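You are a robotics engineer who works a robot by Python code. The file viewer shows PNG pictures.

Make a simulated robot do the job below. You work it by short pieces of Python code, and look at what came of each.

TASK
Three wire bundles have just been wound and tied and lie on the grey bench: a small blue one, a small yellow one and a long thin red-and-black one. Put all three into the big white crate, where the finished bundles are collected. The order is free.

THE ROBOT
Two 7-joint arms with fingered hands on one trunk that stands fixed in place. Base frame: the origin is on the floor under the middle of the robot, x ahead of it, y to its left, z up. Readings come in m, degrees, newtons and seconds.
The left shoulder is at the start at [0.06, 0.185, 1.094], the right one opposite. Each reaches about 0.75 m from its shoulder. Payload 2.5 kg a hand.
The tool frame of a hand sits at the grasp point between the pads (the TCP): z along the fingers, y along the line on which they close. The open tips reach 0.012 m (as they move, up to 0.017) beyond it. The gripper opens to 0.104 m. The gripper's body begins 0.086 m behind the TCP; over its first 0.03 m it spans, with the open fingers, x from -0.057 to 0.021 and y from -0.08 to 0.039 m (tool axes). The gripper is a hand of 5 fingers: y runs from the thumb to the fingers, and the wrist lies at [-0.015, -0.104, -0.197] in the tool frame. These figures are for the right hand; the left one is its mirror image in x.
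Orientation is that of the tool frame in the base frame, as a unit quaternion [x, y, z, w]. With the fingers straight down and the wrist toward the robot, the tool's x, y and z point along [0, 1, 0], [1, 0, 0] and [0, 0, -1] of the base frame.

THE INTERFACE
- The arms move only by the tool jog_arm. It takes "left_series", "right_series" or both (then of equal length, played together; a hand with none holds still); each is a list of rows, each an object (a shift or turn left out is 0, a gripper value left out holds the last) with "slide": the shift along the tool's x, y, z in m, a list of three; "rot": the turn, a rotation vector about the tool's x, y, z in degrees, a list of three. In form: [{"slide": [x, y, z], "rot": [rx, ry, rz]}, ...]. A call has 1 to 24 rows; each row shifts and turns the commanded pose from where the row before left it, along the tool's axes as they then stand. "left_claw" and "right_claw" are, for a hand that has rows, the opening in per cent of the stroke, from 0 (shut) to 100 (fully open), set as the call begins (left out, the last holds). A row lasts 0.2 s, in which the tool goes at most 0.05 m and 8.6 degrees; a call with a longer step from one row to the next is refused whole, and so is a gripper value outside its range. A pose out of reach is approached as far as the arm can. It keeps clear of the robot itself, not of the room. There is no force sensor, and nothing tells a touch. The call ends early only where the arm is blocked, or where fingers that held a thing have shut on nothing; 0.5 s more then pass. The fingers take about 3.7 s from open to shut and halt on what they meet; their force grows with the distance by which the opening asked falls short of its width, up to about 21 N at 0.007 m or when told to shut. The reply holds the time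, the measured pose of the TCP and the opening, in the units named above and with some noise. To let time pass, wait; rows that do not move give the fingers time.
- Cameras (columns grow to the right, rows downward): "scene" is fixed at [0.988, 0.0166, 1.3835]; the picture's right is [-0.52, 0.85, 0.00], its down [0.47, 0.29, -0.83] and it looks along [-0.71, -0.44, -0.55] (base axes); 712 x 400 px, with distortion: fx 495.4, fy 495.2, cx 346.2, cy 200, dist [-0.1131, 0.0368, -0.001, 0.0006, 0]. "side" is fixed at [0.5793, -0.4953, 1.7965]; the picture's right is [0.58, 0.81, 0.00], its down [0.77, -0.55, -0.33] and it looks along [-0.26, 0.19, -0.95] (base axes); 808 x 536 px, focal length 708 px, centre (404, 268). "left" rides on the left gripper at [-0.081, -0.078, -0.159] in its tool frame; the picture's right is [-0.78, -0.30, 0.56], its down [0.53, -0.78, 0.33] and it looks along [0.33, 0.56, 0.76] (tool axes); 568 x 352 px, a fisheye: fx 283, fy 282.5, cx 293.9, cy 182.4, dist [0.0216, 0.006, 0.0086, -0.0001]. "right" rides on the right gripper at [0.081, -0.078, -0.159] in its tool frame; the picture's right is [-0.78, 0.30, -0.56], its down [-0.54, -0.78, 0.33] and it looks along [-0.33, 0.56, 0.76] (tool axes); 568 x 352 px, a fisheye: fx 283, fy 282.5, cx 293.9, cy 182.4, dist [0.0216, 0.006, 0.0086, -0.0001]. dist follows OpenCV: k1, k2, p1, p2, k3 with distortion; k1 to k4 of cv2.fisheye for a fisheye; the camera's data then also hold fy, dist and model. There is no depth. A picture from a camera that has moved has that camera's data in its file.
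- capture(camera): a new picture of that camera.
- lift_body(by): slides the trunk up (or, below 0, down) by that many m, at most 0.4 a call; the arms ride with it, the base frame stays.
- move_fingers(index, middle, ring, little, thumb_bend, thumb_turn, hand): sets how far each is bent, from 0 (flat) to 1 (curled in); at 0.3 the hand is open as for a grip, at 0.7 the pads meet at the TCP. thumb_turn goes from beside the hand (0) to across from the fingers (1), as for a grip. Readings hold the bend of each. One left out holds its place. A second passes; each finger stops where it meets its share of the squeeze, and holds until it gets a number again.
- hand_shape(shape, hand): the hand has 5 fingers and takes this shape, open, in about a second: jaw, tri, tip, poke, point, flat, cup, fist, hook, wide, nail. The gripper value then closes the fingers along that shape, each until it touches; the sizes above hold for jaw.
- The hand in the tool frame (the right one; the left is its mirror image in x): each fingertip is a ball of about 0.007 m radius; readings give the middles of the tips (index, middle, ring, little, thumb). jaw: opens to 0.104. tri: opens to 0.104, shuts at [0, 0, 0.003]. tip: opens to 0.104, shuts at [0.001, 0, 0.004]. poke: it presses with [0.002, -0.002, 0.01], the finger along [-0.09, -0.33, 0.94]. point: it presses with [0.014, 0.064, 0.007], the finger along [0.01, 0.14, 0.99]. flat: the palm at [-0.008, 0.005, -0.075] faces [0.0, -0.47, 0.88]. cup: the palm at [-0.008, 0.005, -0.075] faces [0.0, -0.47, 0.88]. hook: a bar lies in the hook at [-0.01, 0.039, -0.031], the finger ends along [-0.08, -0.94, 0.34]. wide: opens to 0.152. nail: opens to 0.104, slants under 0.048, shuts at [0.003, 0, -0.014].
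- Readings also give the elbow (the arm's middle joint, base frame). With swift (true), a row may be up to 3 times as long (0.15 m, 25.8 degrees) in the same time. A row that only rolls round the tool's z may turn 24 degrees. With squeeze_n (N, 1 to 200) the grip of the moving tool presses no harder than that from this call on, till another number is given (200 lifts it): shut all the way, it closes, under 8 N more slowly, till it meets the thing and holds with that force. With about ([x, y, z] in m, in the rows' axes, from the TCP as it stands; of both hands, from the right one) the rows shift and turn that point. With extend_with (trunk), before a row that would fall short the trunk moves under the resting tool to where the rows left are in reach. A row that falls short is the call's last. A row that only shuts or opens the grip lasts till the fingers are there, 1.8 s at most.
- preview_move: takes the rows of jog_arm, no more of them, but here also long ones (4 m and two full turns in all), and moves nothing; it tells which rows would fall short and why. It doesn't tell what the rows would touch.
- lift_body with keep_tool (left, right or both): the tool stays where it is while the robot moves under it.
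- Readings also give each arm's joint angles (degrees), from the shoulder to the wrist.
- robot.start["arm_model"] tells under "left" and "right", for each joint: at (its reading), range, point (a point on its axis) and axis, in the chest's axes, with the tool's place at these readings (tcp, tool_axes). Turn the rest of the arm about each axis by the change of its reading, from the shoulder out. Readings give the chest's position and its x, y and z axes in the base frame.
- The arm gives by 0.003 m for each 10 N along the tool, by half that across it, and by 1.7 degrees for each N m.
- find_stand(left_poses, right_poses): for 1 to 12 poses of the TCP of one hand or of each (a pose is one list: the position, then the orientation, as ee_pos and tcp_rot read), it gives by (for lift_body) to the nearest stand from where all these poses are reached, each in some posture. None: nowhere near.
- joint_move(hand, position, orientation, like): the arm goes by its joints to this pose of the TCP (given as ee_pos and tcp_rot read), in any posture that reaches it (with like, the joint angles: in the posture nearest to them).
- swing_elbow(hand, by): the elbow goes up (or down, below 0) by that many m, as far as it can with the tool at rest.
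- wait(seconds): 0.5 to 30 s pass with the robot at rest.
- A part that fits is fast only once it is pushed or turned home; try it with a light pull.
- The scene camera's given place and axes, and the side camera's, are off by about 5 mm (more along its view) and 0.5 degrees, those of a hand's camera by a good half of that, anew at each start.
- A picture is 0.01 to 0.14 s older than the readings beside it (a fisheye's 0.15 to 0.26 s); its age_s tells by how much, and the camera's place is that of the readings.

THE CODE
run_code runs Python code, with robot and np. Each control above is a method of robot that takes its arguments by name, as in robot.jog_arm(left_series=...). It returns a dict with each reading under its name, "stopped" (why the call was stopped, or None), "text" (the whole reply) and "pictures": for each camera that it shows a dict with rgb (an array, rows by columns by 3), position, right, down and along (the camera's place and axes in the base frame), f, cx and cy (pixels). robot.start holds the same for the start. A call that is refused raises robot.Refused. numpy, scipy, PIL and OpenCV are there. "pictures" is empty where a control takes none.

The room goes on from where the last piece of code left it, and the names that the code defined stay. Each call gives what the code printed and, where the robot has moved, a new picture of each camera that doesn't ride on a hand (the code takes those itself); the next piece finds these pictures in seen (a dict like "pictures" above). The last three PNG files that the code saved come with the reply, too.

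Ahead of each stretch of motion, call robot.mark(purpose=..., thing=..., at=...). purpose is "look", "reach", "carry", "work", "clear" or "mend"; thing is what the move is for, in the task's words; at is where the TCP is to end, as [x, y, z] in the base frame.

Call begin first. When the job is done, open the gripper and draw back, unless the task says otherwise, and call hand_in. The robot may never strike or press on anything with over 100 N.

Request:
begin()

```text
The code runs in /workdir/runs/start0.
time: 0.0
left_ee_pos: [0.508, -0.0036, 1.0679]
left_tcp_rot: [0.707, 0.707, 0.0, -0.001]
left_gripper_width: 0.1036
left_shape: jaw
left_bend: [0.3, 0.3, 0.3, 0.3, 0.3, 0.97]
left_fingertips: [[-0.0051, 0.0581, 0.0032], [0.0108, 0.0595, 0.0031], [0.0292, 0.0597, 0.0001], [0.0425, 0.0564, -0.018], [0.0, -0.0592, 0.002]]
left_joint angles: [89.6, 5.8, -49.6, 83.0, 44.4, -113.0, 53.5]
left_elbow: [0.3296, 0.1964, 1.1081]
right_ee_pos: [0.2986, -0.3587, 0.9136]
right_tcp_rot: [0.708, 0.706, 0.0, -0.002]
right_gripper_width: 0.1037
right_shape: jaw
right_bend: [0.3, 0.3, 0.3, 0.3, 0.3, 0.97]
right_fingertips: [[0.0061, 0.0576, 0.0027], [-0.0117, 0.0587, 0.004], [-0.0275, 0.0595, 0.0001], [-0.0428, 0.057, -0.0189], [0.0003, -0.0589, 0.0012]]
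right_joint angles: [11.8, 146.2, -50.4, 137.2, 17.6, 1.5, 104.4]
right_elbow: [0.0246, -0.3495, 1.308]
trunk travel left (down, up): [-0.649, 0.201]
chest position: [0.0033, -0.0015, 1.0953]
chest axes: [[1.0, -0.0004, -0.003], [0.0004, 1.0, 0.0017], [0.003, -0.0017, 1.0]]
at 0 s; pictures: scene, side
```

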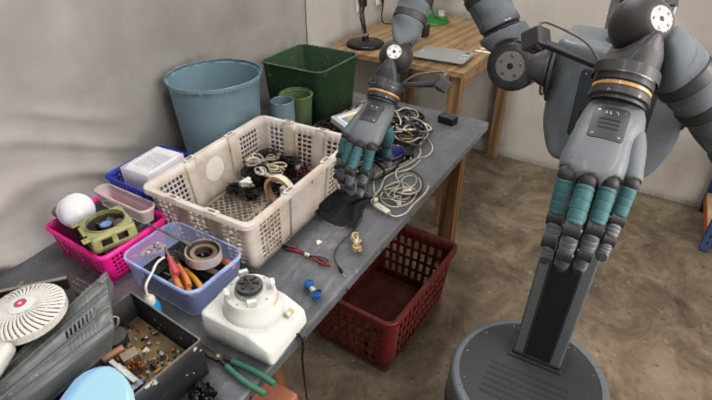

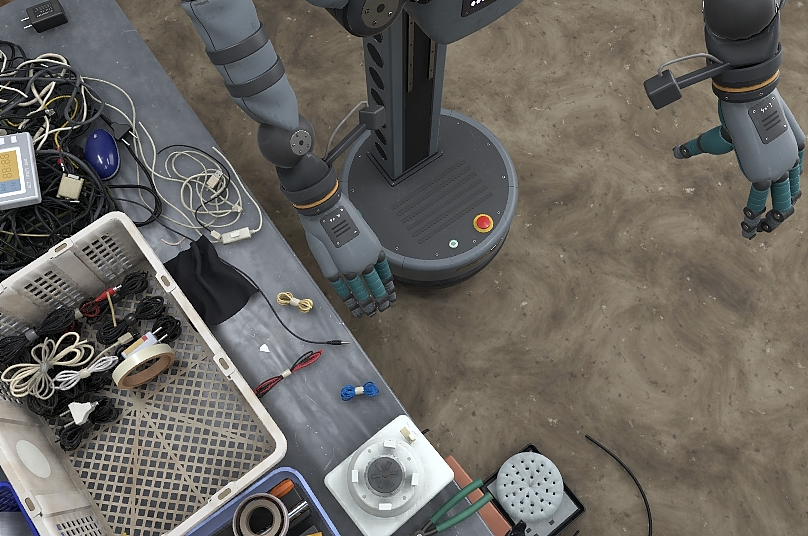

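```python
import cv2, numpy as np
from PIL import Image
S=robot.start
print(S.keys())
for k,v in S['pictures'].items():
    print(k,{a:b for a,b in v.items() if a!='rgb'})
print(S['arm_model'])
def crop(img,x0,y0,x1,y1,s,name):
    im=cv2.resize(np.ascontiguousarray(img[y0:y1,x0:x1]),None,fx=s,fy=s,interpolation=cv2.INTER_CUBIC)
    Image.fromarray(im).save(name)
crop(S['pictures']['side']['rgb'],220,260,420,430,5,'a.png')
crop(S['pictures']['scene']['rgb'],240,180,400,320,6,'b.png')
r=robot.capture(camera='right')
Image.fromarray(r['pictures']['right']['rgb']).resize((1136,704),Image.BICUBIC).save('c.png')
print({a:b for a,b in r['pictures']['right'].items() if a!='rgb'})
```

```text
dict_keys(['stopped', 'text', 'time', 'left_ee_pos', 'left_tcp_rot', 'left_gripper_width', 'left_shape', 'left_bend', 'left_fingertips', 'left_joint angles', 'left_elbow', 'right_ee_pos', 'right_tcp_rot', 'right_gripper_width', 'right_shape', 'right_bend', 'right_fingertips', 'right_joint angles', 'right_elbow', 'trunk travel left (down, up)', 'chest position', 'chest axes', 'pictures', 'arm_model'])
scene {'position': array([0.988 , 0.0166, 1.3835]), 'right': array([-0.524 ,  0.8517,  0.    ]), 'down': array([ 0.4697,  0.289 , -0.8342]), 'along': array([-0.7105, -0.4371, -0.5514]), 'f': 495.4, 'cx': 346.2, 'cy': 200.0, 'fy': 495.2, 'dist': array([-0.1131,  0.0368, -0.001 ,  0.0006,  0.    ]), 'model': 'radial', 'age_s': 0.093}
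right {'position': array([ 0.2204, -0.2771,  1.0745]), 'right': array([ 0.2954, -0.7772,  0.5555]), 'down': array([-0.7781, -0.5332, -0.3322]), 'along': array([ 0.5543, -0.3341, -0.7622]), 'f': 283.0, 'cx': 293.9, 'cy': 182.4, 'fy': 282.5, 'dist': array([ 0.0216,  0.006 ,  0.0086, -0.0001]), 'model': 'fisheye', 'age_s': 0.18}
left {'position': array([ 0.4322, -0.0858,  1.2293]), 'right': array([-0.2966, -0.7763, -0.5561]), 'down': array([-0.777 ,  0.5348, -0.332 ]), 'along': array([ 0.5551,  0.3336, -0.7619]), 'f': 283.0, 'cx': 293.9, 'cy': 182.4, 'fy': 282.5, 'dist': array([ 0.0216,  0.006 ,  0.0086, -0.0001]), 'model': 'fisheye', 'age_s': 0.236}
side {'position': array([ 0.5793, -0.4953,  1.7965]), 'right': array([0.5813, 0.8137, 0.    ]), 'down': array([ 0.7694, -0.5496, -0.3255]), 'along': array([-0.2649,  0.1892, -0.9455]), 'f': 708.0, 'cx': 404.0, 'cy': 268.0, 'age_s': 0.082}
{'left': {'at': [89.58, 5.76, -49.59, 83.0, 44.37, -112.99, 53.53], 'range': [[-66.0, 170.0], [-23.0, 147.0], [-147.0, 147.0], [2.0, 144.0], [-164.0, 164.0], [-115.0, 115.0], [-172.0, 172.0]], 'point': [[0.0568, 0.1266, -0.0001], [0.0568, 0.1868, -0.0002], [0.1373, 0.195, -0.0005], [0.327, 0.1988, 0.0116], [0.3628, 0.1424, 0.0625], [0.3975, 0.0143, 0.1741], [0.4308, 0.0142, 0.1303]], 'axis': [[0.0, -1.0, 0.0017], [0.0044, 0.0017, 1.0], [-0.9949, -0.1004, 0.0045], [0.0618, -0.6463, -0.7606], [-0.2, 0.7386, -0.6438], [-0.6396, -0.5962, -0.4853], [-0.6052, 0.0013, 0.7961]], 'slides': [False, False, False, False, False, False, False], 'tcp': [0.5028, -0.001, -0.0227], 'tool_axes': [[-0.001, 1.0, -0.0024], [1.0, 0.001, 0.0042], [0.0042, -0.0024, -1.0]]}, 'right': {'at': [11.77, 146.2, -50.36, 137.2, 17.62, 1.52, 104.42], 'range': [[-66.0, 170.0], [-23.0, 147.0], [-147.0, 147.0], [2.0, 144.0], [-164.0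, 164.0], [-115.0, 115.0], [-172.0, 172.0]], 'point': [[0.0567, -0.123, 0.0003], [0.0567, -0.1832, 0.0004], [0.0428, -0.2281, 0.0664], [0.0246, -0.3458, 0.2145], [0.0825, -0.365, 0.1568], [0.1884, -0.3699, 0.0195], [0.2217, -0.37, -0.0243]], 'axis': [[0.0, -1.0, 0.0017], [-0.9784, -0.0003, -0.2069], [-0.172, -0.5549, 0.814], [0.68, 0.531, 0.5056], [0.6105, -0.028, -0.7915], [0.771, 0.2498, 0.5858], [0.6055, -0.0023, -0.7959]], 'slides': [False, False, False, False, False, False, False], 'tcp': [0.2937, -0.3554, -0.1773], 'tool_axes': [[0.0008, 1.0, -0.0023], [1.0, -0.0008, 0.0046], [0.0046, -0.0024, -1.0]]}}
{'position': array([ 0.2204, -0.2771,  1.0745]), 'right': array([ 0.2954, -0.7772,  0.5555]), 'down': array([-0.7781, -0.5332, -0.3322]), 'along': array([ 0.5543, -0.3341, -0.7622]), 'f': 283.0, 'cx': 293.9, 'cy': 182.4, 'fy': 282.5, 'dist': array([ 0.0216,  0.006 ,  0.0086, -0.0001]), 'model': 'fisheye', 'age_s': 0.18}
at 0 s; pictures: a.png, b.png, c.png
```

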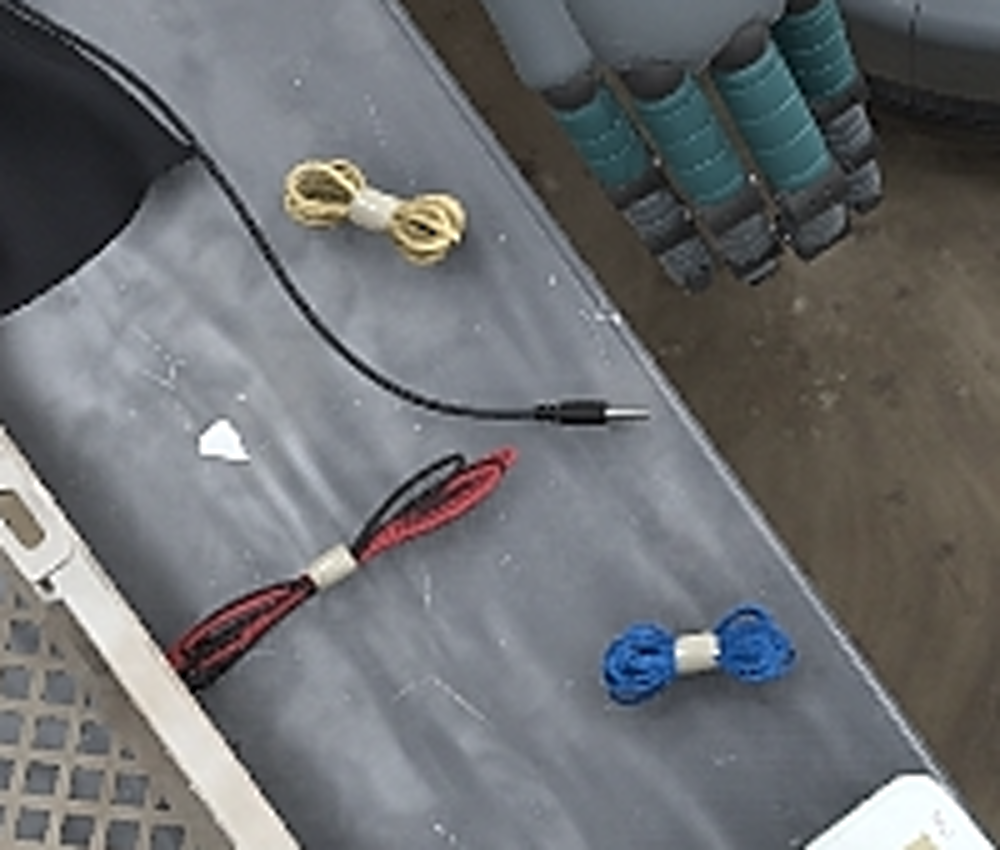

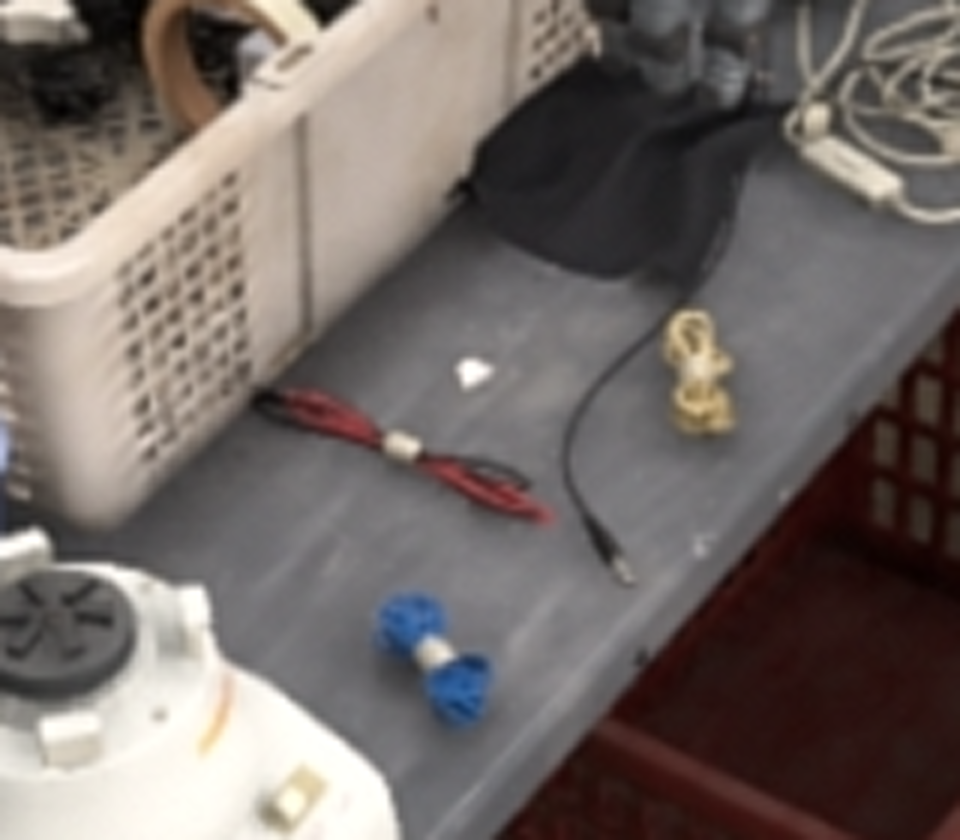

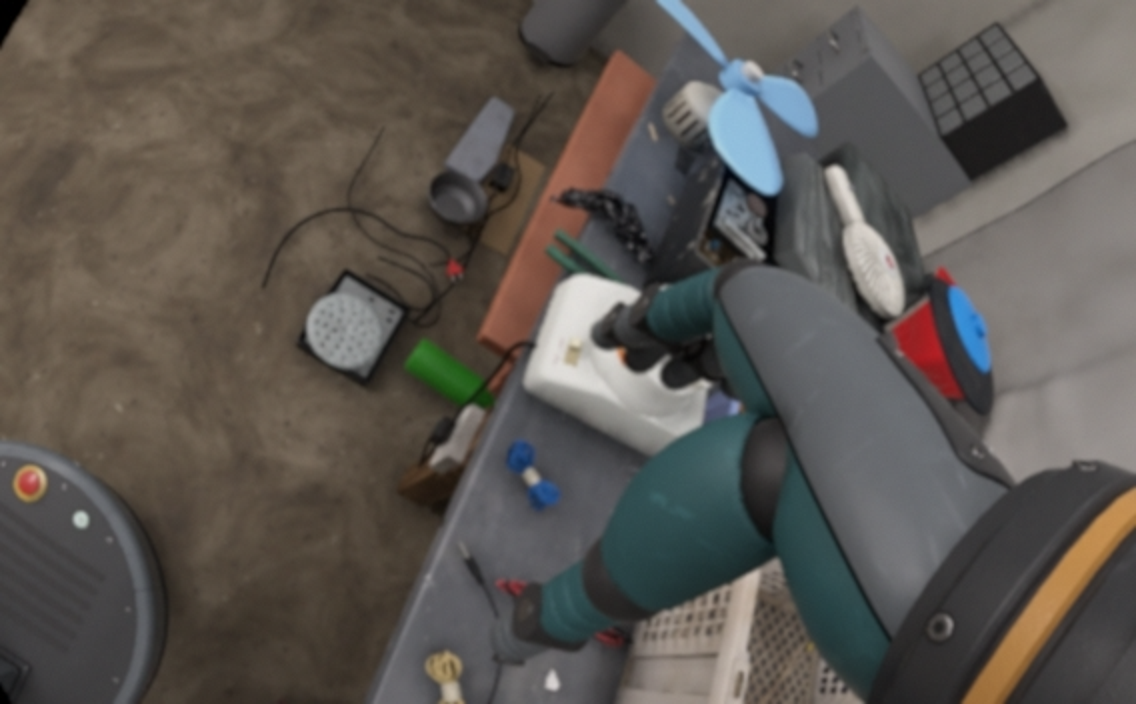

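```python
from scipy.spatial.transform import Rotation as Rot
def ray(c,uv):
    K=np.array([[c['f'],0,c['cx']],[0,c.get('fy',c['f']),c['cy']],[0,0,1]],float)
    p=np.array([[uv]],float)
    m=c.get('model')
    if m=='fisheye': n=cv2.fisheye.undistortPoints(p,K,np.array(c['dist'],float))[0,0]
    elif m=='radial': n=cv2.undistortPoints(p,K,np.array(c['dist'],float))[0,0]
    else: n=np.array([(uv[0]-c['cx'])/c['f'],(uv[1]-c['cy'])/c['f']])
    d=n[0]*np.array(c['right'])+n[1]*np.array(c['down'])+np.array(c['along'])
    return np.array(c['position'],float),d/np.linalg.norm(d)
def proj(c,P):
    P=np.atleast_2d(np.array(P,float))-c['position']
    Q=np.stack([P@c['right'],P@c['down'],P@c['along']],1)
    K=np.array([[c['f'],0,c['cx']],[0,c.get('fy',c['f']),c['cy']],[0,0,1]],float)
    m=c.get('model')
    if m=='fisheye': return cv2.fisheye.projectPoints(Q[None],np.zeros(3),np.zeros(3),K,np.array(c['dist'],float))[0][0]
    d=np.array(c['dist'],float) if m=='radial' else np.zeros(5)
    return cv2.projectPoints(Q,np.zeros(3),np.zeros(3),K,d)[0][:,0]
def tri(*obs):
    A=np.zeros((3,3));b=np.zeros(3);rs=[]
    for c,uv in obs:
        o,d=ray(c,uv);M=np.eye(3)-np.outer(d,d);A+=M;b+=M@o;rs.append((o,M))
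    P=np.linalg.solve(A,b)
    return P.round(4),[round(float(np.linalg.norm(M@(P-o))),4) for o,M in rs]
def onz(c,uv,z):
    o,d=ray(c,uv);return (o+d*(z-o[2])/d[2]).round(4)
sd=S['pictures']['side'];sc=S['pictures']['scene'];rc=r['pictures']['right']
A=lambda X,Y:(220+(X+.5)/5-.5,260+(Y+.5)/5-.5)
B=lambda X,Y:(240+(X+.5)/6-.5,180+(Y+.5)/6-.5)
C=lambda X,Y:((X+.5)/2-.5,(Y+.5)/2-.5)
pts={'blue':(A(697,652),B(434,654),C(531,477)),'yellow':(A(373,209),B(702,368),C(450,692)),'red':(A(332,567),B(402,445),None),
'scrap':(A(223,443),B(473,372),C(552,680)),'jacktip':(A(648,413),B(632,584),C(461,544)),'redtip':(A(515,455),B(554,519),C(498,582)),
'edge':(A(604,316),B(700,546),C(428,577))}
for k,(a,b,c) in pts.items():
    print(k,tri((sd,a),(sc,b)), tri((sd,a),(sc,b),(rc,c)) if c else '',tri((sc,b),(rc,c)) if c else '')
crop(sd['rgb'],0,190,330,536,3,'a.png')
crop(sc['rgb'],130,100,370,280,4,'b.png')
l=robot.capture(camera='left')['pictures']['left']
Image.fromarray(l['rgb']).resize((1136,704),Image.BICUBIC).save('c.png')
```

```text
blue (array([ 0.3843, -0.4437,  0.6611]), [0.0043, 0.0043]) (array([ 0.3874, -0.4427,  0.6665]), [0.0044, 0.0054, 0.0022]) (array([ 0.3874, -0.439 ,  0.6698]), [0.0029, 0.0029])
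yellow (array([ 0.1984, -0.4471,  0.661 ]), [0.0059, 0.0059]) (array([ 0.2027, -0.446 ,  0.6656]), [0.0058, 0.0069, 0.0027]) (array([ 0.2052, -0.4398,  0.6726]), [0.003, 0.003])
red (array([ 0.2912, -0.5241,  0.6546]), [0.0047, 0.0047])  
scrap (array([ 0.2337, -0.5311,  0.6484]), [0.0051, 0.0051]) (array([ 0.2391, -0.5294,  0.6551]), [0.0051, 0.0068, 0.0033]) (array([ 0.2414, -0.5226,  0.6616]), [0.0034, 0.0034])
jacktip (array([ 0.3072, -0.4112,  0.6494]), [0.0051, 0.0051]) (array([ 0.3118, -0.4111,  0.6565]), [0.0044, 0.0072, 0.0035]) (array([ 0.3124, -0.4073,  0.6603]), [0.0049, 0.0049])
redtip (array([ 0.2933, -0.4546,  0.6503]), [0.0056, 0.0056]) (array([ 0.2976, -0.4534,  0.6562]), [0.0055, 0.0068, 0.0027]) (array([ 0.2984, -0.4482,  0.6614]), [0.0035, 0.0035])
edge (array([ 0.2697, -0.4043,  0.6427]), [0.0048, 0.0048]) (array([ 0.2764, -0.4022,  0.6509]), [0.0064, 0.0061, 0.0042]) (array([ 0.279 , -0.3967,  0.6567]), [0.0028, 0.0028])
at 0 s; pictures: a.png, b.png, c.png
```

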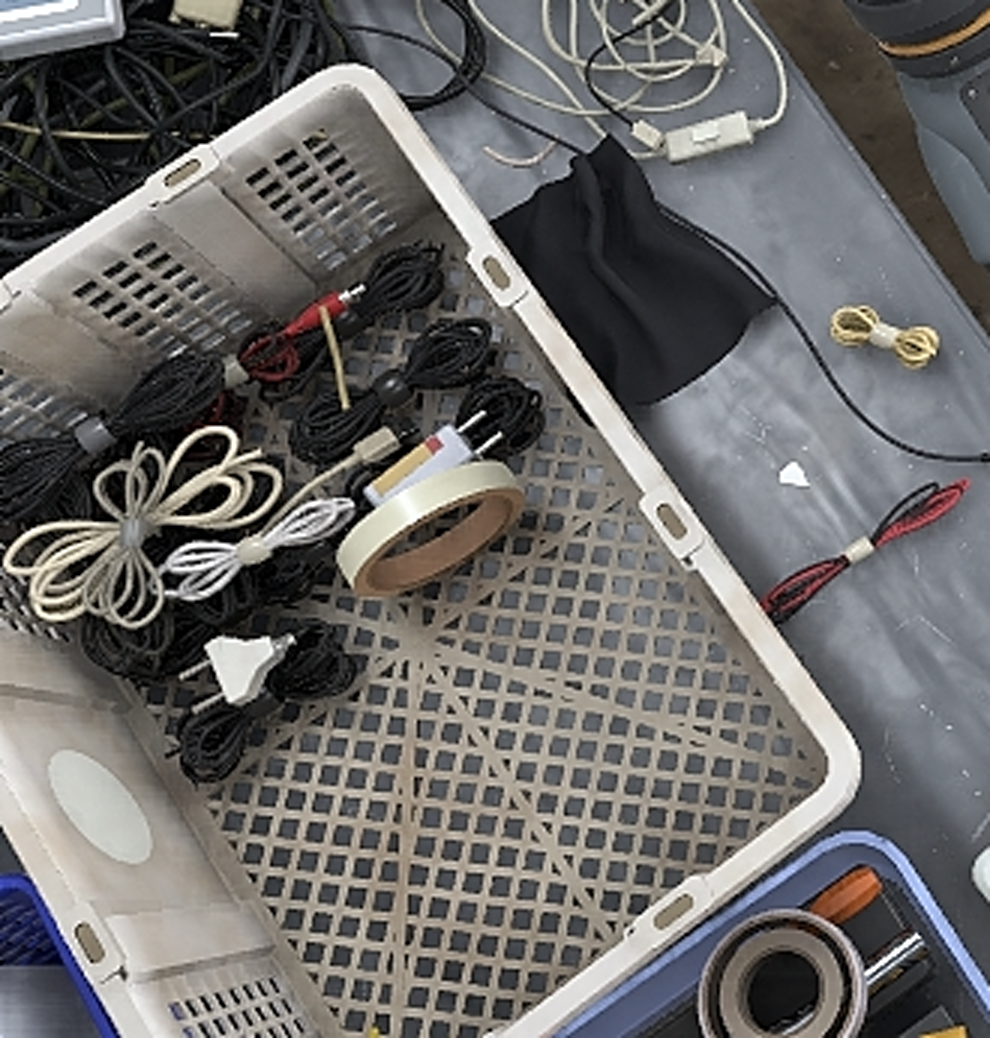

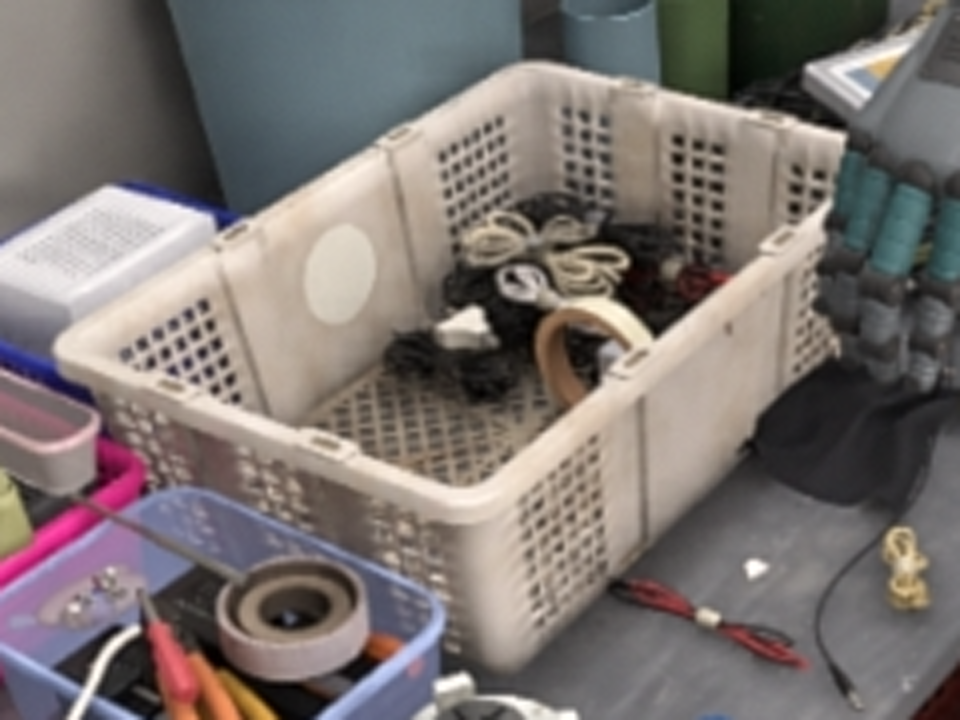

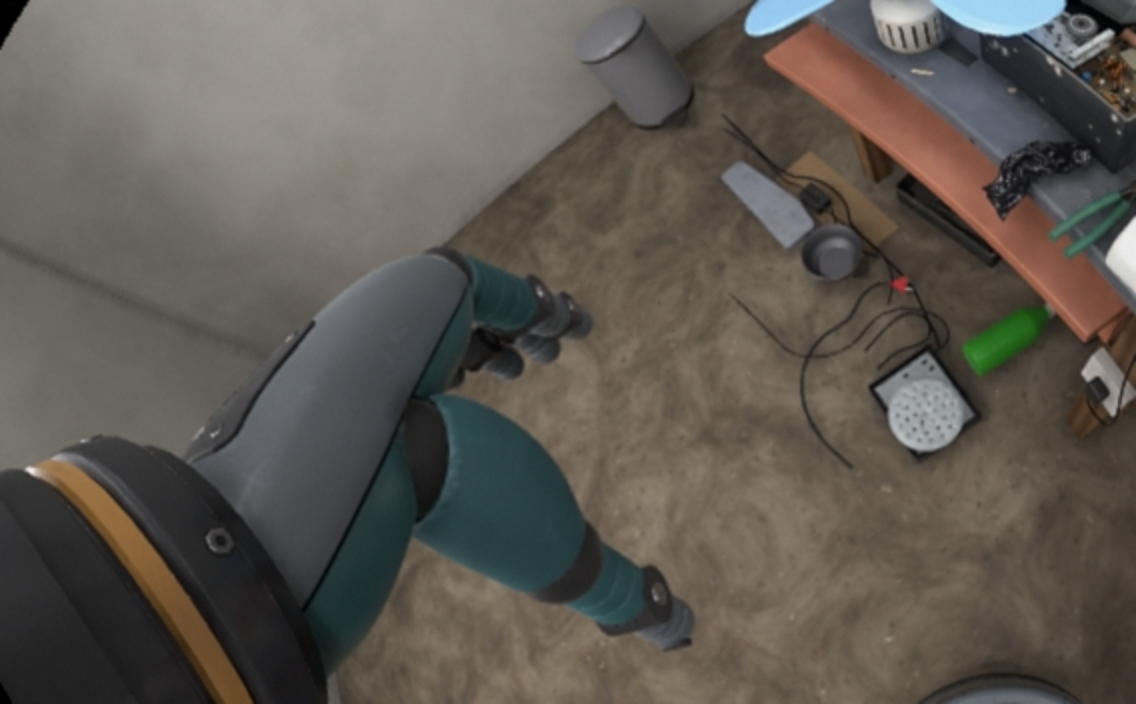

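```python
A2=lambda X,Y:(0+(X+.5)/3-.5,190+(Y+.5)/3-.5)
B2=lambda X,Y:(130+(X+.5)/4-.5,100+(Y+.5)/4-.5)
cr={'slot_near1':(A2(670,521),B2(633,359)),'slot_near2':(A2(495,271),B2(781,237)),'slot_front':(A2(673,912),B2(323,441)),
'slot_far1':(A2(89,943),B2(235,232)),'slot_back':(A2(182,172),B2(771,118)),'oval':(A2(100,806),B2(340,274))}
for k,(a,b) in cr.items(): print(k,tri((sd,a),(sc,b)))
def tips(R_,h='right'):
    M=Rot.from_quat(R_[h+'_tcp_rot']).as_matrix()
    return np.array(R_[h+'_ee_pos'])+np.array(R_[h+'_fingertips'])@M.T
def overlay(c,P,box,s,name,rad=3):
    x0,y0,x1,y1=box
    im=cv2.resize(np.ascontiguousarray(c['rgb'][y0:y1,x0:x1]),None,fx=s,fy=s,interpolation=cv2.INTER_CUBIC)
    if len(P):
        for u,v in proj(c,P):
            cv2.circle(im,(int(round((u-x0+.5)*s-.5)),int(round((v-y0+.5)*s-.5))),rad,(255,0,255),-1)
    if name: Image.fromarray(im).save(name)
    return im
T=np.vstack([tips(S),tips(S,'left')])
a=overlay(sd,T,(310,240,420,340),6,None);b=overlay(sd,T,(660,130,810,250),5,None)
Image.fromarray(np.hstack([a,b])).save('a.png')
a=overlay(sc,T,(320,120,420,220),6,None);b=overlay(sc,T,(520,190,640,290),6,None)
Image.fromarray(np.hstack([a,b])).save('b.png')
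overlay(rc,tips(S),(200,100,440,352),4,'c.png');
```

```text
slot_near1 (array([ 0.2623, -0.587 ,  0.7933]), [0.0036, 0.0036])
slot_near2 (array([ 0.1043, -0.5929,  0.795 ]), [0.0037, 0.0037])
slot_front (array([ 0.4161, -0.6764,  0.7954]), [0.0045, 0.0045])
slot_far1 (array([ 0.2739, -0.8964,  0.7921]), [0.0055, 0.0055])
slot_back (array([-0.035 , -0.6951,  0.7938]), [0.0047, 0.0047])
oval (array([ 0.1993, -0.8903,  0.7267]), [0.0057, 0.0057])
at 0 s; pictures: a.png, b.png, c.png
```

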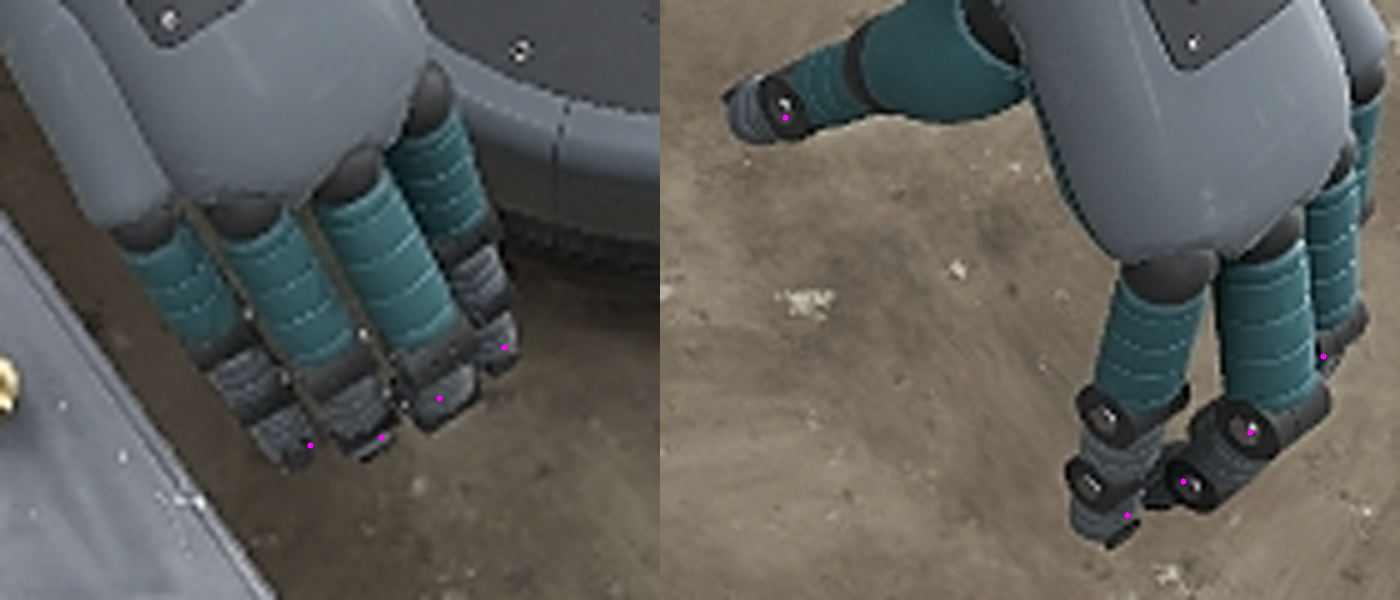

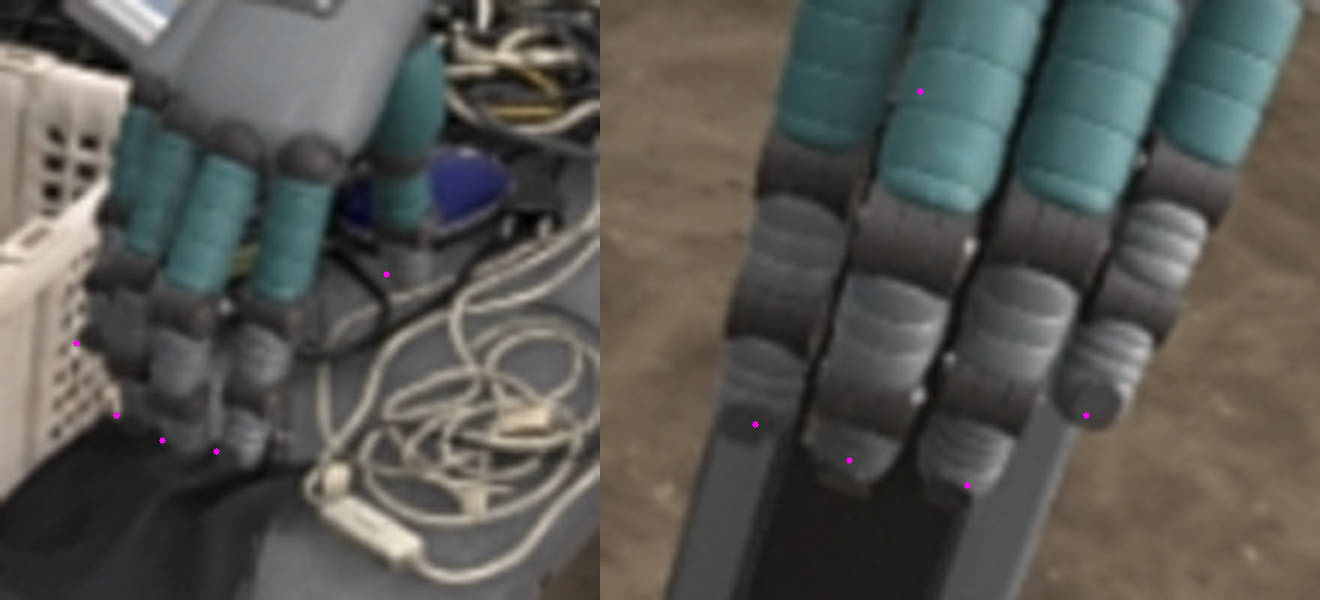

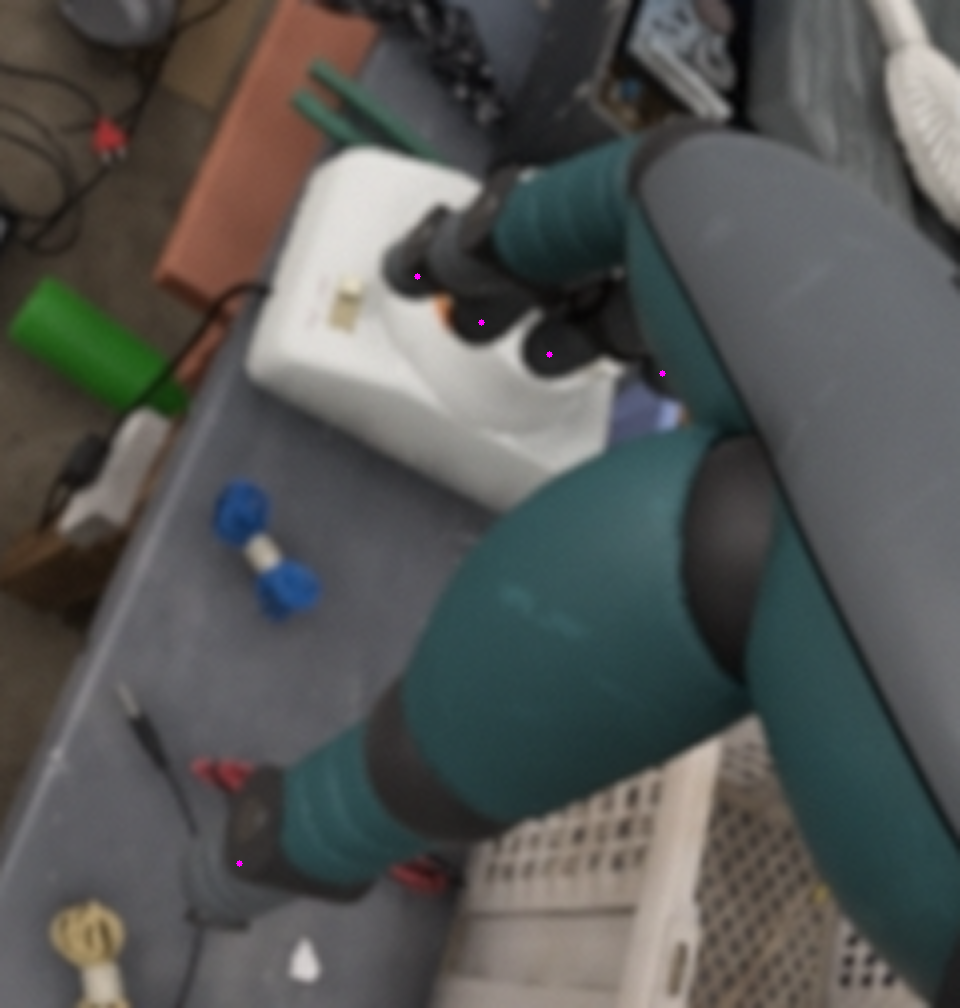

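```python
def avg(cam,n=6):
    L=[robot.capture(camera=cam) for _ in range(n)]
    c=dict(L[-1]['pictures'][cam])
    c['rgb']=np.mean([x['pictures'][cam]['rgb'].astype(float) for x in L],0).round().astype(np.uint8)
    for k in ['position','right','down','along']: c[k]=np.mean([x['pictures'][cam][k] for x in L],0)
    if 'right_ee_pos' in L[-1]:
        c['tcp']=np.mean([x['right_ee_pos'] for x in L],0); c['q']=Rot.from_quat([x['right_tcp_rot'] for x in L]).mean().as_quat()
        c['tips']=np.mean([x['right_fingertips'] for x in L],0)
    return c,L
sd,_=avg('side');sc,_=avg('scene');rc,L=avg('right');lc,_=avg('left')
print(L[-1]['text']); print([x['pictures']['right']['position'] for x in L])
crop(sd['rgb'],310,390,660,536,4,'a.png')
crop(sc['rgb'],180,250,340,400,6,'b.png')
crop(rc['rgb'],0,80,340,352,4,'c.png')
```

```text
taken
[array([ 0.2204, -0.2771,  1.0745]), array([ 0.2204, -0.2771,  1.0745]), array([ 0.2204, -0.2771,  1.0745]), array([ 0.2204, -0.2771,  1.0745]), array([ 0.2204, -0.2771,  1.0745]), array([ 0.2204, -0.2771,  1.0745])]
at 0 s; pictures: a.png, b.png, c.png
```

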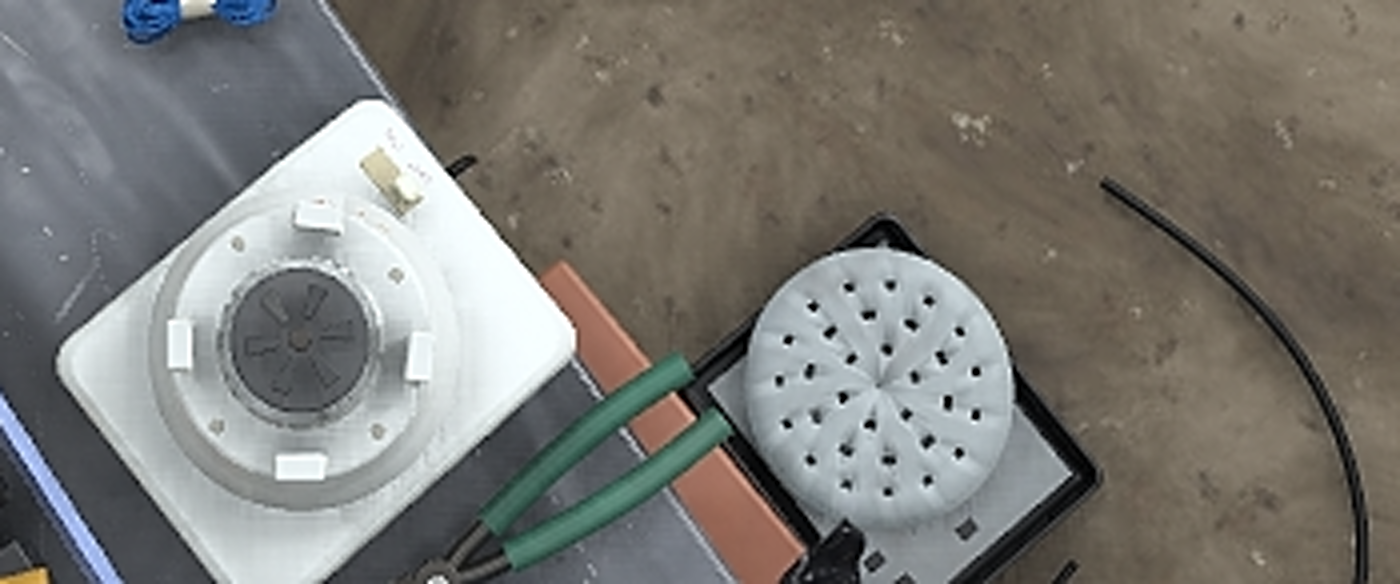

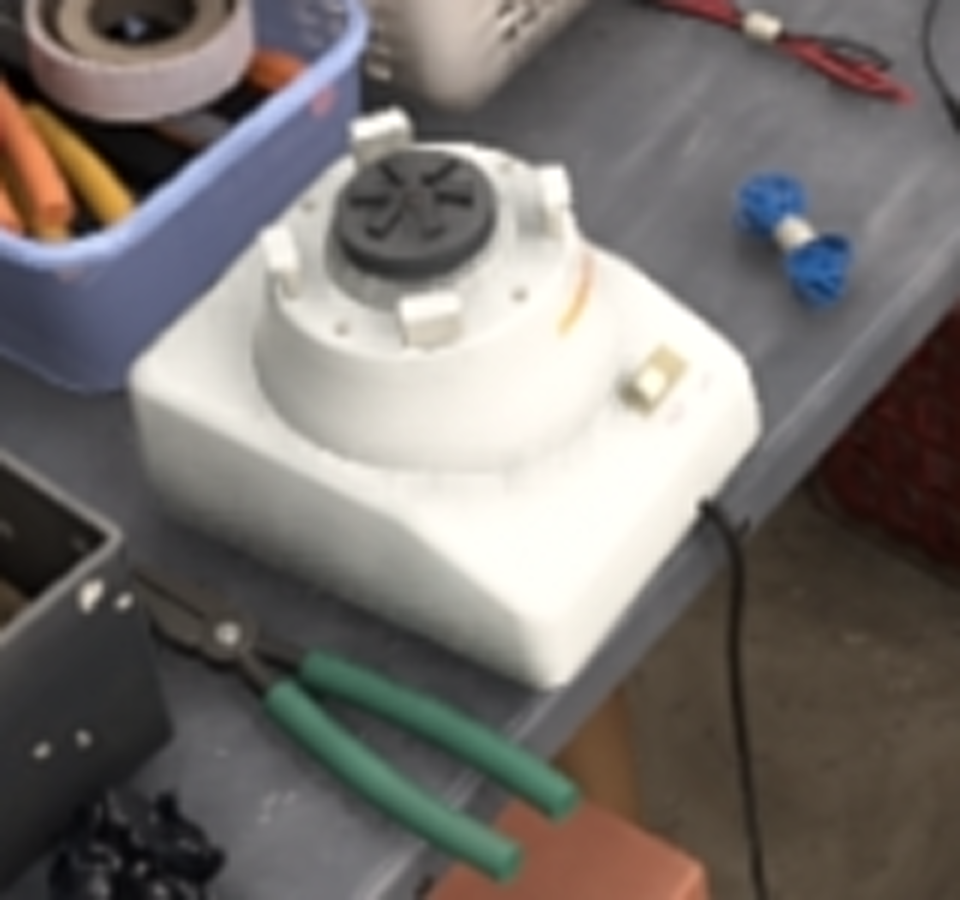

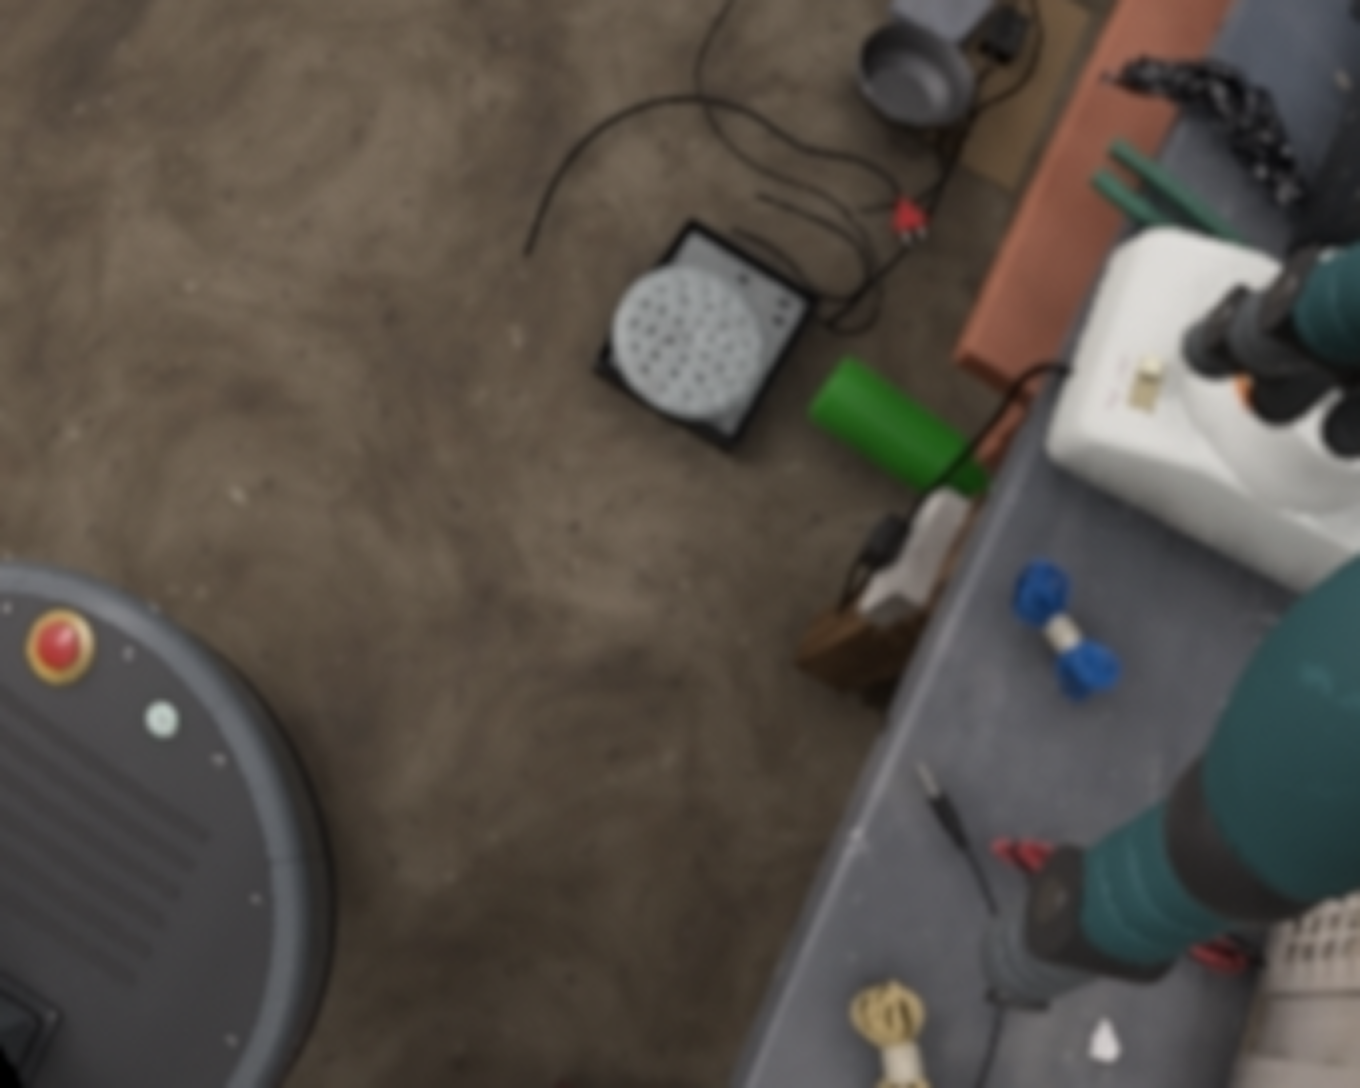

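```python
from scipy.optimize import least_squares
mk=lambda x0,y0,s:(lambda X,Y:(x0+(X+.5)/s-.5,y0+(Y+.5)/s-.5))
A3=mk(310,390,4);B3=mk(180,250,6);C3=mk(0,80,4);C2=mk(200,100,4);Lf=mk(0,0,2)
cams={'sd':sd,'sc':sc,'r0':rc,'l0':lc}
mount={'sd':'sd','sc':'sc','r0':'r','l0':'l'}
OBS={
'blue':{'sd':A(697,652),'sc':B(434,654),'r0':C3(1063,633)},
'yellow':{'sd':A(373,209),'sc':B(702,368),'r0':C3(901,1064)},
'red':{'sd':A(332,567),'sc':B(402,445)},
'scrap':{'sd':A(223,443),'sc':B(473,372),'r0':C3(1105,1042)},
'jacktip':{'sd':A(648,413),'sc':B(632,584),'r0':C3(921,765)},
'redtip':{'sd':A(515,455),'sc':B(554,519),'r0':C3(994,847)},
'edge':{'sd':A(604,316),'sc':B(700,546),'r0':C3(857,835)},
'knob':{'sd':A3(407,187),'sc':B3(651,379),'r0':C3(1151,366)},
'plier1':{'sd':A3(688,367),'sc':B3(570,803),'r0':C3(1097,177)},
'plier2':{'sd':A3(724,421),'sc':B3(513,864),'r0':C3(1115,148)},
'pivot':{'sd':A3(437,580),'sc':B3(229,633)},
'disc':{'sd':A3(880,386),'r0':C3(686,339),'l0':Lf(926,414)},
'cordend':{'sd':A3(1102,181),'r0':C3(527,255),'l0':Lf(852,467)},
'speck':{'sd':A3(971,126),'r0':C3(517,335),'l0':Lf(886,489)},
'lamp':{'sd':(453.3,243.6),'r0':C3(162,719)},
'scr1':{'sd':A3(396,274),'sc':B3(519,294)},
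'scr2':{'sd':A3(378,431),'sc':B3(342,328)},
'scr3':{'sd':A3(217,427),'sc':B3(308,204)},
'hub':{'sd':A3(301,341),'sc':B3(414,203)},
'lug':{'sd':A3(320,214),'sc':B3(555,182)},
}
for k,(a,b) in cr.items(): OBS[k]={'sd':a,'sc':b}
OBS['slot_near1']['r0']=C2(679,968)
# known points: fingertips
A4=mk(310,240,6);B4=mk(320,120,6);B5=mk(420,190,6);A5=mk(660-132,130,5)
KN=[('sd',T[0],A4(291,449),1.5),('sd',T[3],A4(496,356),1.5),('sc',T[0],B4(241,450),1.5),('sc',T[4],B4(408,272),1.5),
('sc',T[5],B5(752,418),2),('sc',T[8],B5(1090,403),2),('sd',T[5],A5(1104,522),2)]
def adj(c,p):
    M=np.stack([c['right'],c['down'],c['along']],1)
    d=dict(c);d['position']=c['position']+M@p[:3]
    M2=M@Rot.from_rotvec(p[3:]).as_matrix()
    d['right'],d['down'],d['along']=M2.T
    return d
def BA(verbose=True):
    ms=['sd','sc','r','l'];names=list(OBS)
    sig={'sd':[.004,.004,.008]+[np.radians(.4)]*3,'sc':[.004,.004,.008]+[np.radians(.4)]*3,'r':[.002,.002,.003]+[np.radians(.22)]*3,'l':[.002,.002,.003]+[np.radians(.22)]*3}
    x0=np.concatenate([np.zeros(24)]+[tri(*[(cams[c],uv) for c,uv in OBS[n].items()])[0] for n in names])
    def f(x):
        P={m:x[6*i:6*i+6] for i,m in enumerate(ms)}
        cc={k:adj(c,P[mount[k]]) for k,c in cams.items()}
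        res=[P[m]/sig[m] for m in ms]
        for i,n in enumerate(names):
            for c,uv in OBS[n].items(): res.append((proj(cc[c],x[24+3*i:27+3*i])[0]-uv)/0.5)
        for c,X,uv,s in KN: res.append((proj(cc[c],X)[0]-uv)/s)
        return np.concatenate(res)
    o=least_squares(f,x0,x_scale=0.01,loss='soft_l1',f_scale=2)
    cov=np.linalg.inv(o.jac.T@o.jac);sg=np.sqrt(np.diag(cov))
    P={m:o.x[6*i:6*i+6] for i,m in enumerate(ms)}
    X={n:o.x[24+3*i:27+3*i] for i,n in enumerate(names)}
    if verbose:
        print('rms',np.sqrt(np.mean(o.fun**2)))
        for m in ms: print(m,P[m][:3].round(4),np.degrees(P[m][3:]).round(2))
        for i,n in enumerate(names): print(n,X[n].round(4),sg[24+3*i:27+3*i].round(4),[round(float(np.linalg.norm(proj(adj(cams[c],P[mount[c]]),X[n])[0]-uv)),1) for c,uv in OBS[n].items()])
    return P,X
PM,X=BA()
sdA=adj(sd,PM['sd']);scA=adj(sc,PM['sc'])
for n,e1,e2 in [('blue',A(603,665),A(794,645)),('yellow',A(285,182),A(466,240)),('red',A(180,675),A(515,455))]:
    p1=onz(sdA,e1,X[n][2]);p2=onz(sdA,e2,X[n][2]);d=p2-p1
    print(n,p1,p2,np.linalg.norm(d),np.degrees(np.arctan2(d[1],d[0]))-90)
print('red far end',onz(scA,B(252,400),X['red'][2]))
zr=X['slot_near1'][2]
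print('rim',[onz(sdA,A2(*p),zr) for p in [(372,68),(560,325),(765,610),(858,745),(850,805),(530,1020),(826,770),(740,625)]])
print('blender',[onz(sdA,A3(*p),z) for p,z in [((360,100),.69),((215,215),.725),((57,352),.725)]])
```

```text
rms 2.7362396787146057
sd [ 0.0011 -0.0018 -0.0016] [-0.1   0.19  0.15]
sc [-0.0005 -0.0017 -0.0079] [-0.08 -0.36  0.59]
r [ 0.001   0.0004 -0.0008] [ 0.15 -0.05 -0.07]
l [-0.0004  0.0013  0.0005] [-0.38 -0.14  0.14]
blue [ 0.3913 -0.4439  0.6673] [0.0019 0.0022 0.0031] [0.1, 0.5, 0.2]
yellow [ 0.2063 -0.447   0.6662] [0.0024 0.0023 0.0035] [0.6, 0.6, 0.3]
red [ 0.2993 -0.5236  0.6624] [0.0023 0.0026 0.0037] [0.1, 0.2]
scrap [ 0.2424 -0.5306  0.6566] [0.0023 0.0026 0.0034] [0.0, 0.1, 0.1]
jacktip [ 0.3158 -0.4119  0.6574] [0.002  0.0021 0.0032] [0.1, 0.6, 0.5]
redtip [ 0.3002 -0.4548  0.6552] [0.0021 0.0023 0.0033] [0.6, 0.5, 0.3]
edge [ 0.2798 -0.4031  0.6512] [0.0022 0.0021 0.0034] [1.3, 0.2, 1.0]
knob [ 0.5012 -0.4205  0.7065] [0.0018 0.002  0.0028] [0.3, 0.2, 0.4]
plier1 [ 0.6155 -0.3698  0.6613] [0.0019 0.002  0.0031] [0.4, 0.5, 0.4]
plier2 [ 0.6397 -0.3709  0.6611] [0.0019 0.0021 0.0031] [0.1, 0.3, 0.4]
pivot [ 0.6221 -0.4939  0.6636] [0.002  0.0025 0.0034] [0.5, 0.7]
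disc [ 0.7114 -0.2155  0.0388] [0.0036 0.0031 0.0107] [0.2, 0.8, 0.4]
cordend [ 0.6991 -0.0278  0.0233] [0.0037 0.0035 0.0114] [0.3, 0.5, 0.5]
speck [ 0.6264 -0.0683  0.0116] [0.0034 0.0033 0.0115] [0.0, 0.1, 0.2]
lamp [ 0.1649 -0.0481  0.2338] [0.0039 0.0044 0.0145] [0.3, 0.3]
scr1 [ 0.5272 -0.4452  0.7534] [0.0018 0.0021 0.0028] [0.2, 0.3]
scr2 [ 0.5666 -0.4815  0.7536] [0.0018 0.0023 0.0028] [0.1, 0.1]
scr3 [ 0.5323 -0.5265  0.7544] [0.0019 0.0024 0.0029] [0.1, 0.1]
hub [ 0.5265 -0.4858  0.77  ] [0.0018 0.0023 0.0027] [0.2, 0.3]
lug [ 0.4953 -0.4555  0.7687] [0.0018 0.0021 0.0027] [0.0, 0.0]
slot_near1 [ 0.27   -0.5854  0.8025] [0.0021 0.0026 0.0026] [0.3, 0.7, 0.3]
slot_near2 [ 0.1127 -0.5908  0.8024] [0.003  0.0028 0.0034] [0.2, 0.4]
slot_front [ 0.4227 -0.6748  0.8047] [0.0021 0.003  0.0031] [0.1, 0.1]
slot_far1 [ 0.2823 -0.8919  0.8037] [0.0028 0.0043 0.0041] [0.1, 0.2]
slot_back [-0.0247 -0.6919  0.8019] [0.0039 0.0035 0.0041] [0.0, 0.1]
oval [ 0.2088 -0.8858  0.7385] [0.0031 0.0044 0.0045] [0.1, 0.1]
blue [ 0.3771 -0.4703  0.6673] [ 0.4074 -0.4173  0.6673] 0.06104989762481178 -29.756522048410062
yellow [ 0.182  -0.4664  0.6662] [ 0.2339 -0.4284  0.6662] 0.06432425669994174 -53.78925979020793
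red [ 0.3    -0.5817  0.6624] [ 0.3029 -0.4552  0.6624] 0.12653323674039166 -1.3132700524285355
red far end [ 0.3074 -0.5901  0.6624]
rim [array([-0.0191, -0.5877,  0.8025]), array([ 0.1552, -0.5786,  0.8025]), array([ 0.3317, -0.5707,  0.8025]), array([ 0.409 , -0.5687,  0.8025]), array([ 0.4293, -0.5861,  0.8025]), array([ 0.4244, -0.7496,  0.8025]), array([ 0.4099, -0.5866,  0.8025]), array([ 0.3309, -0.5839,  0.8025])]
blender [array([ 0.4629, -0.4153,  0.69  ]), array([ 0.4694, -0.4856,  0.725 ]), array([ 0.4757, -0.5599,  0.725 ])]
at 0 s; pictures: none, as the robot has not moved
```

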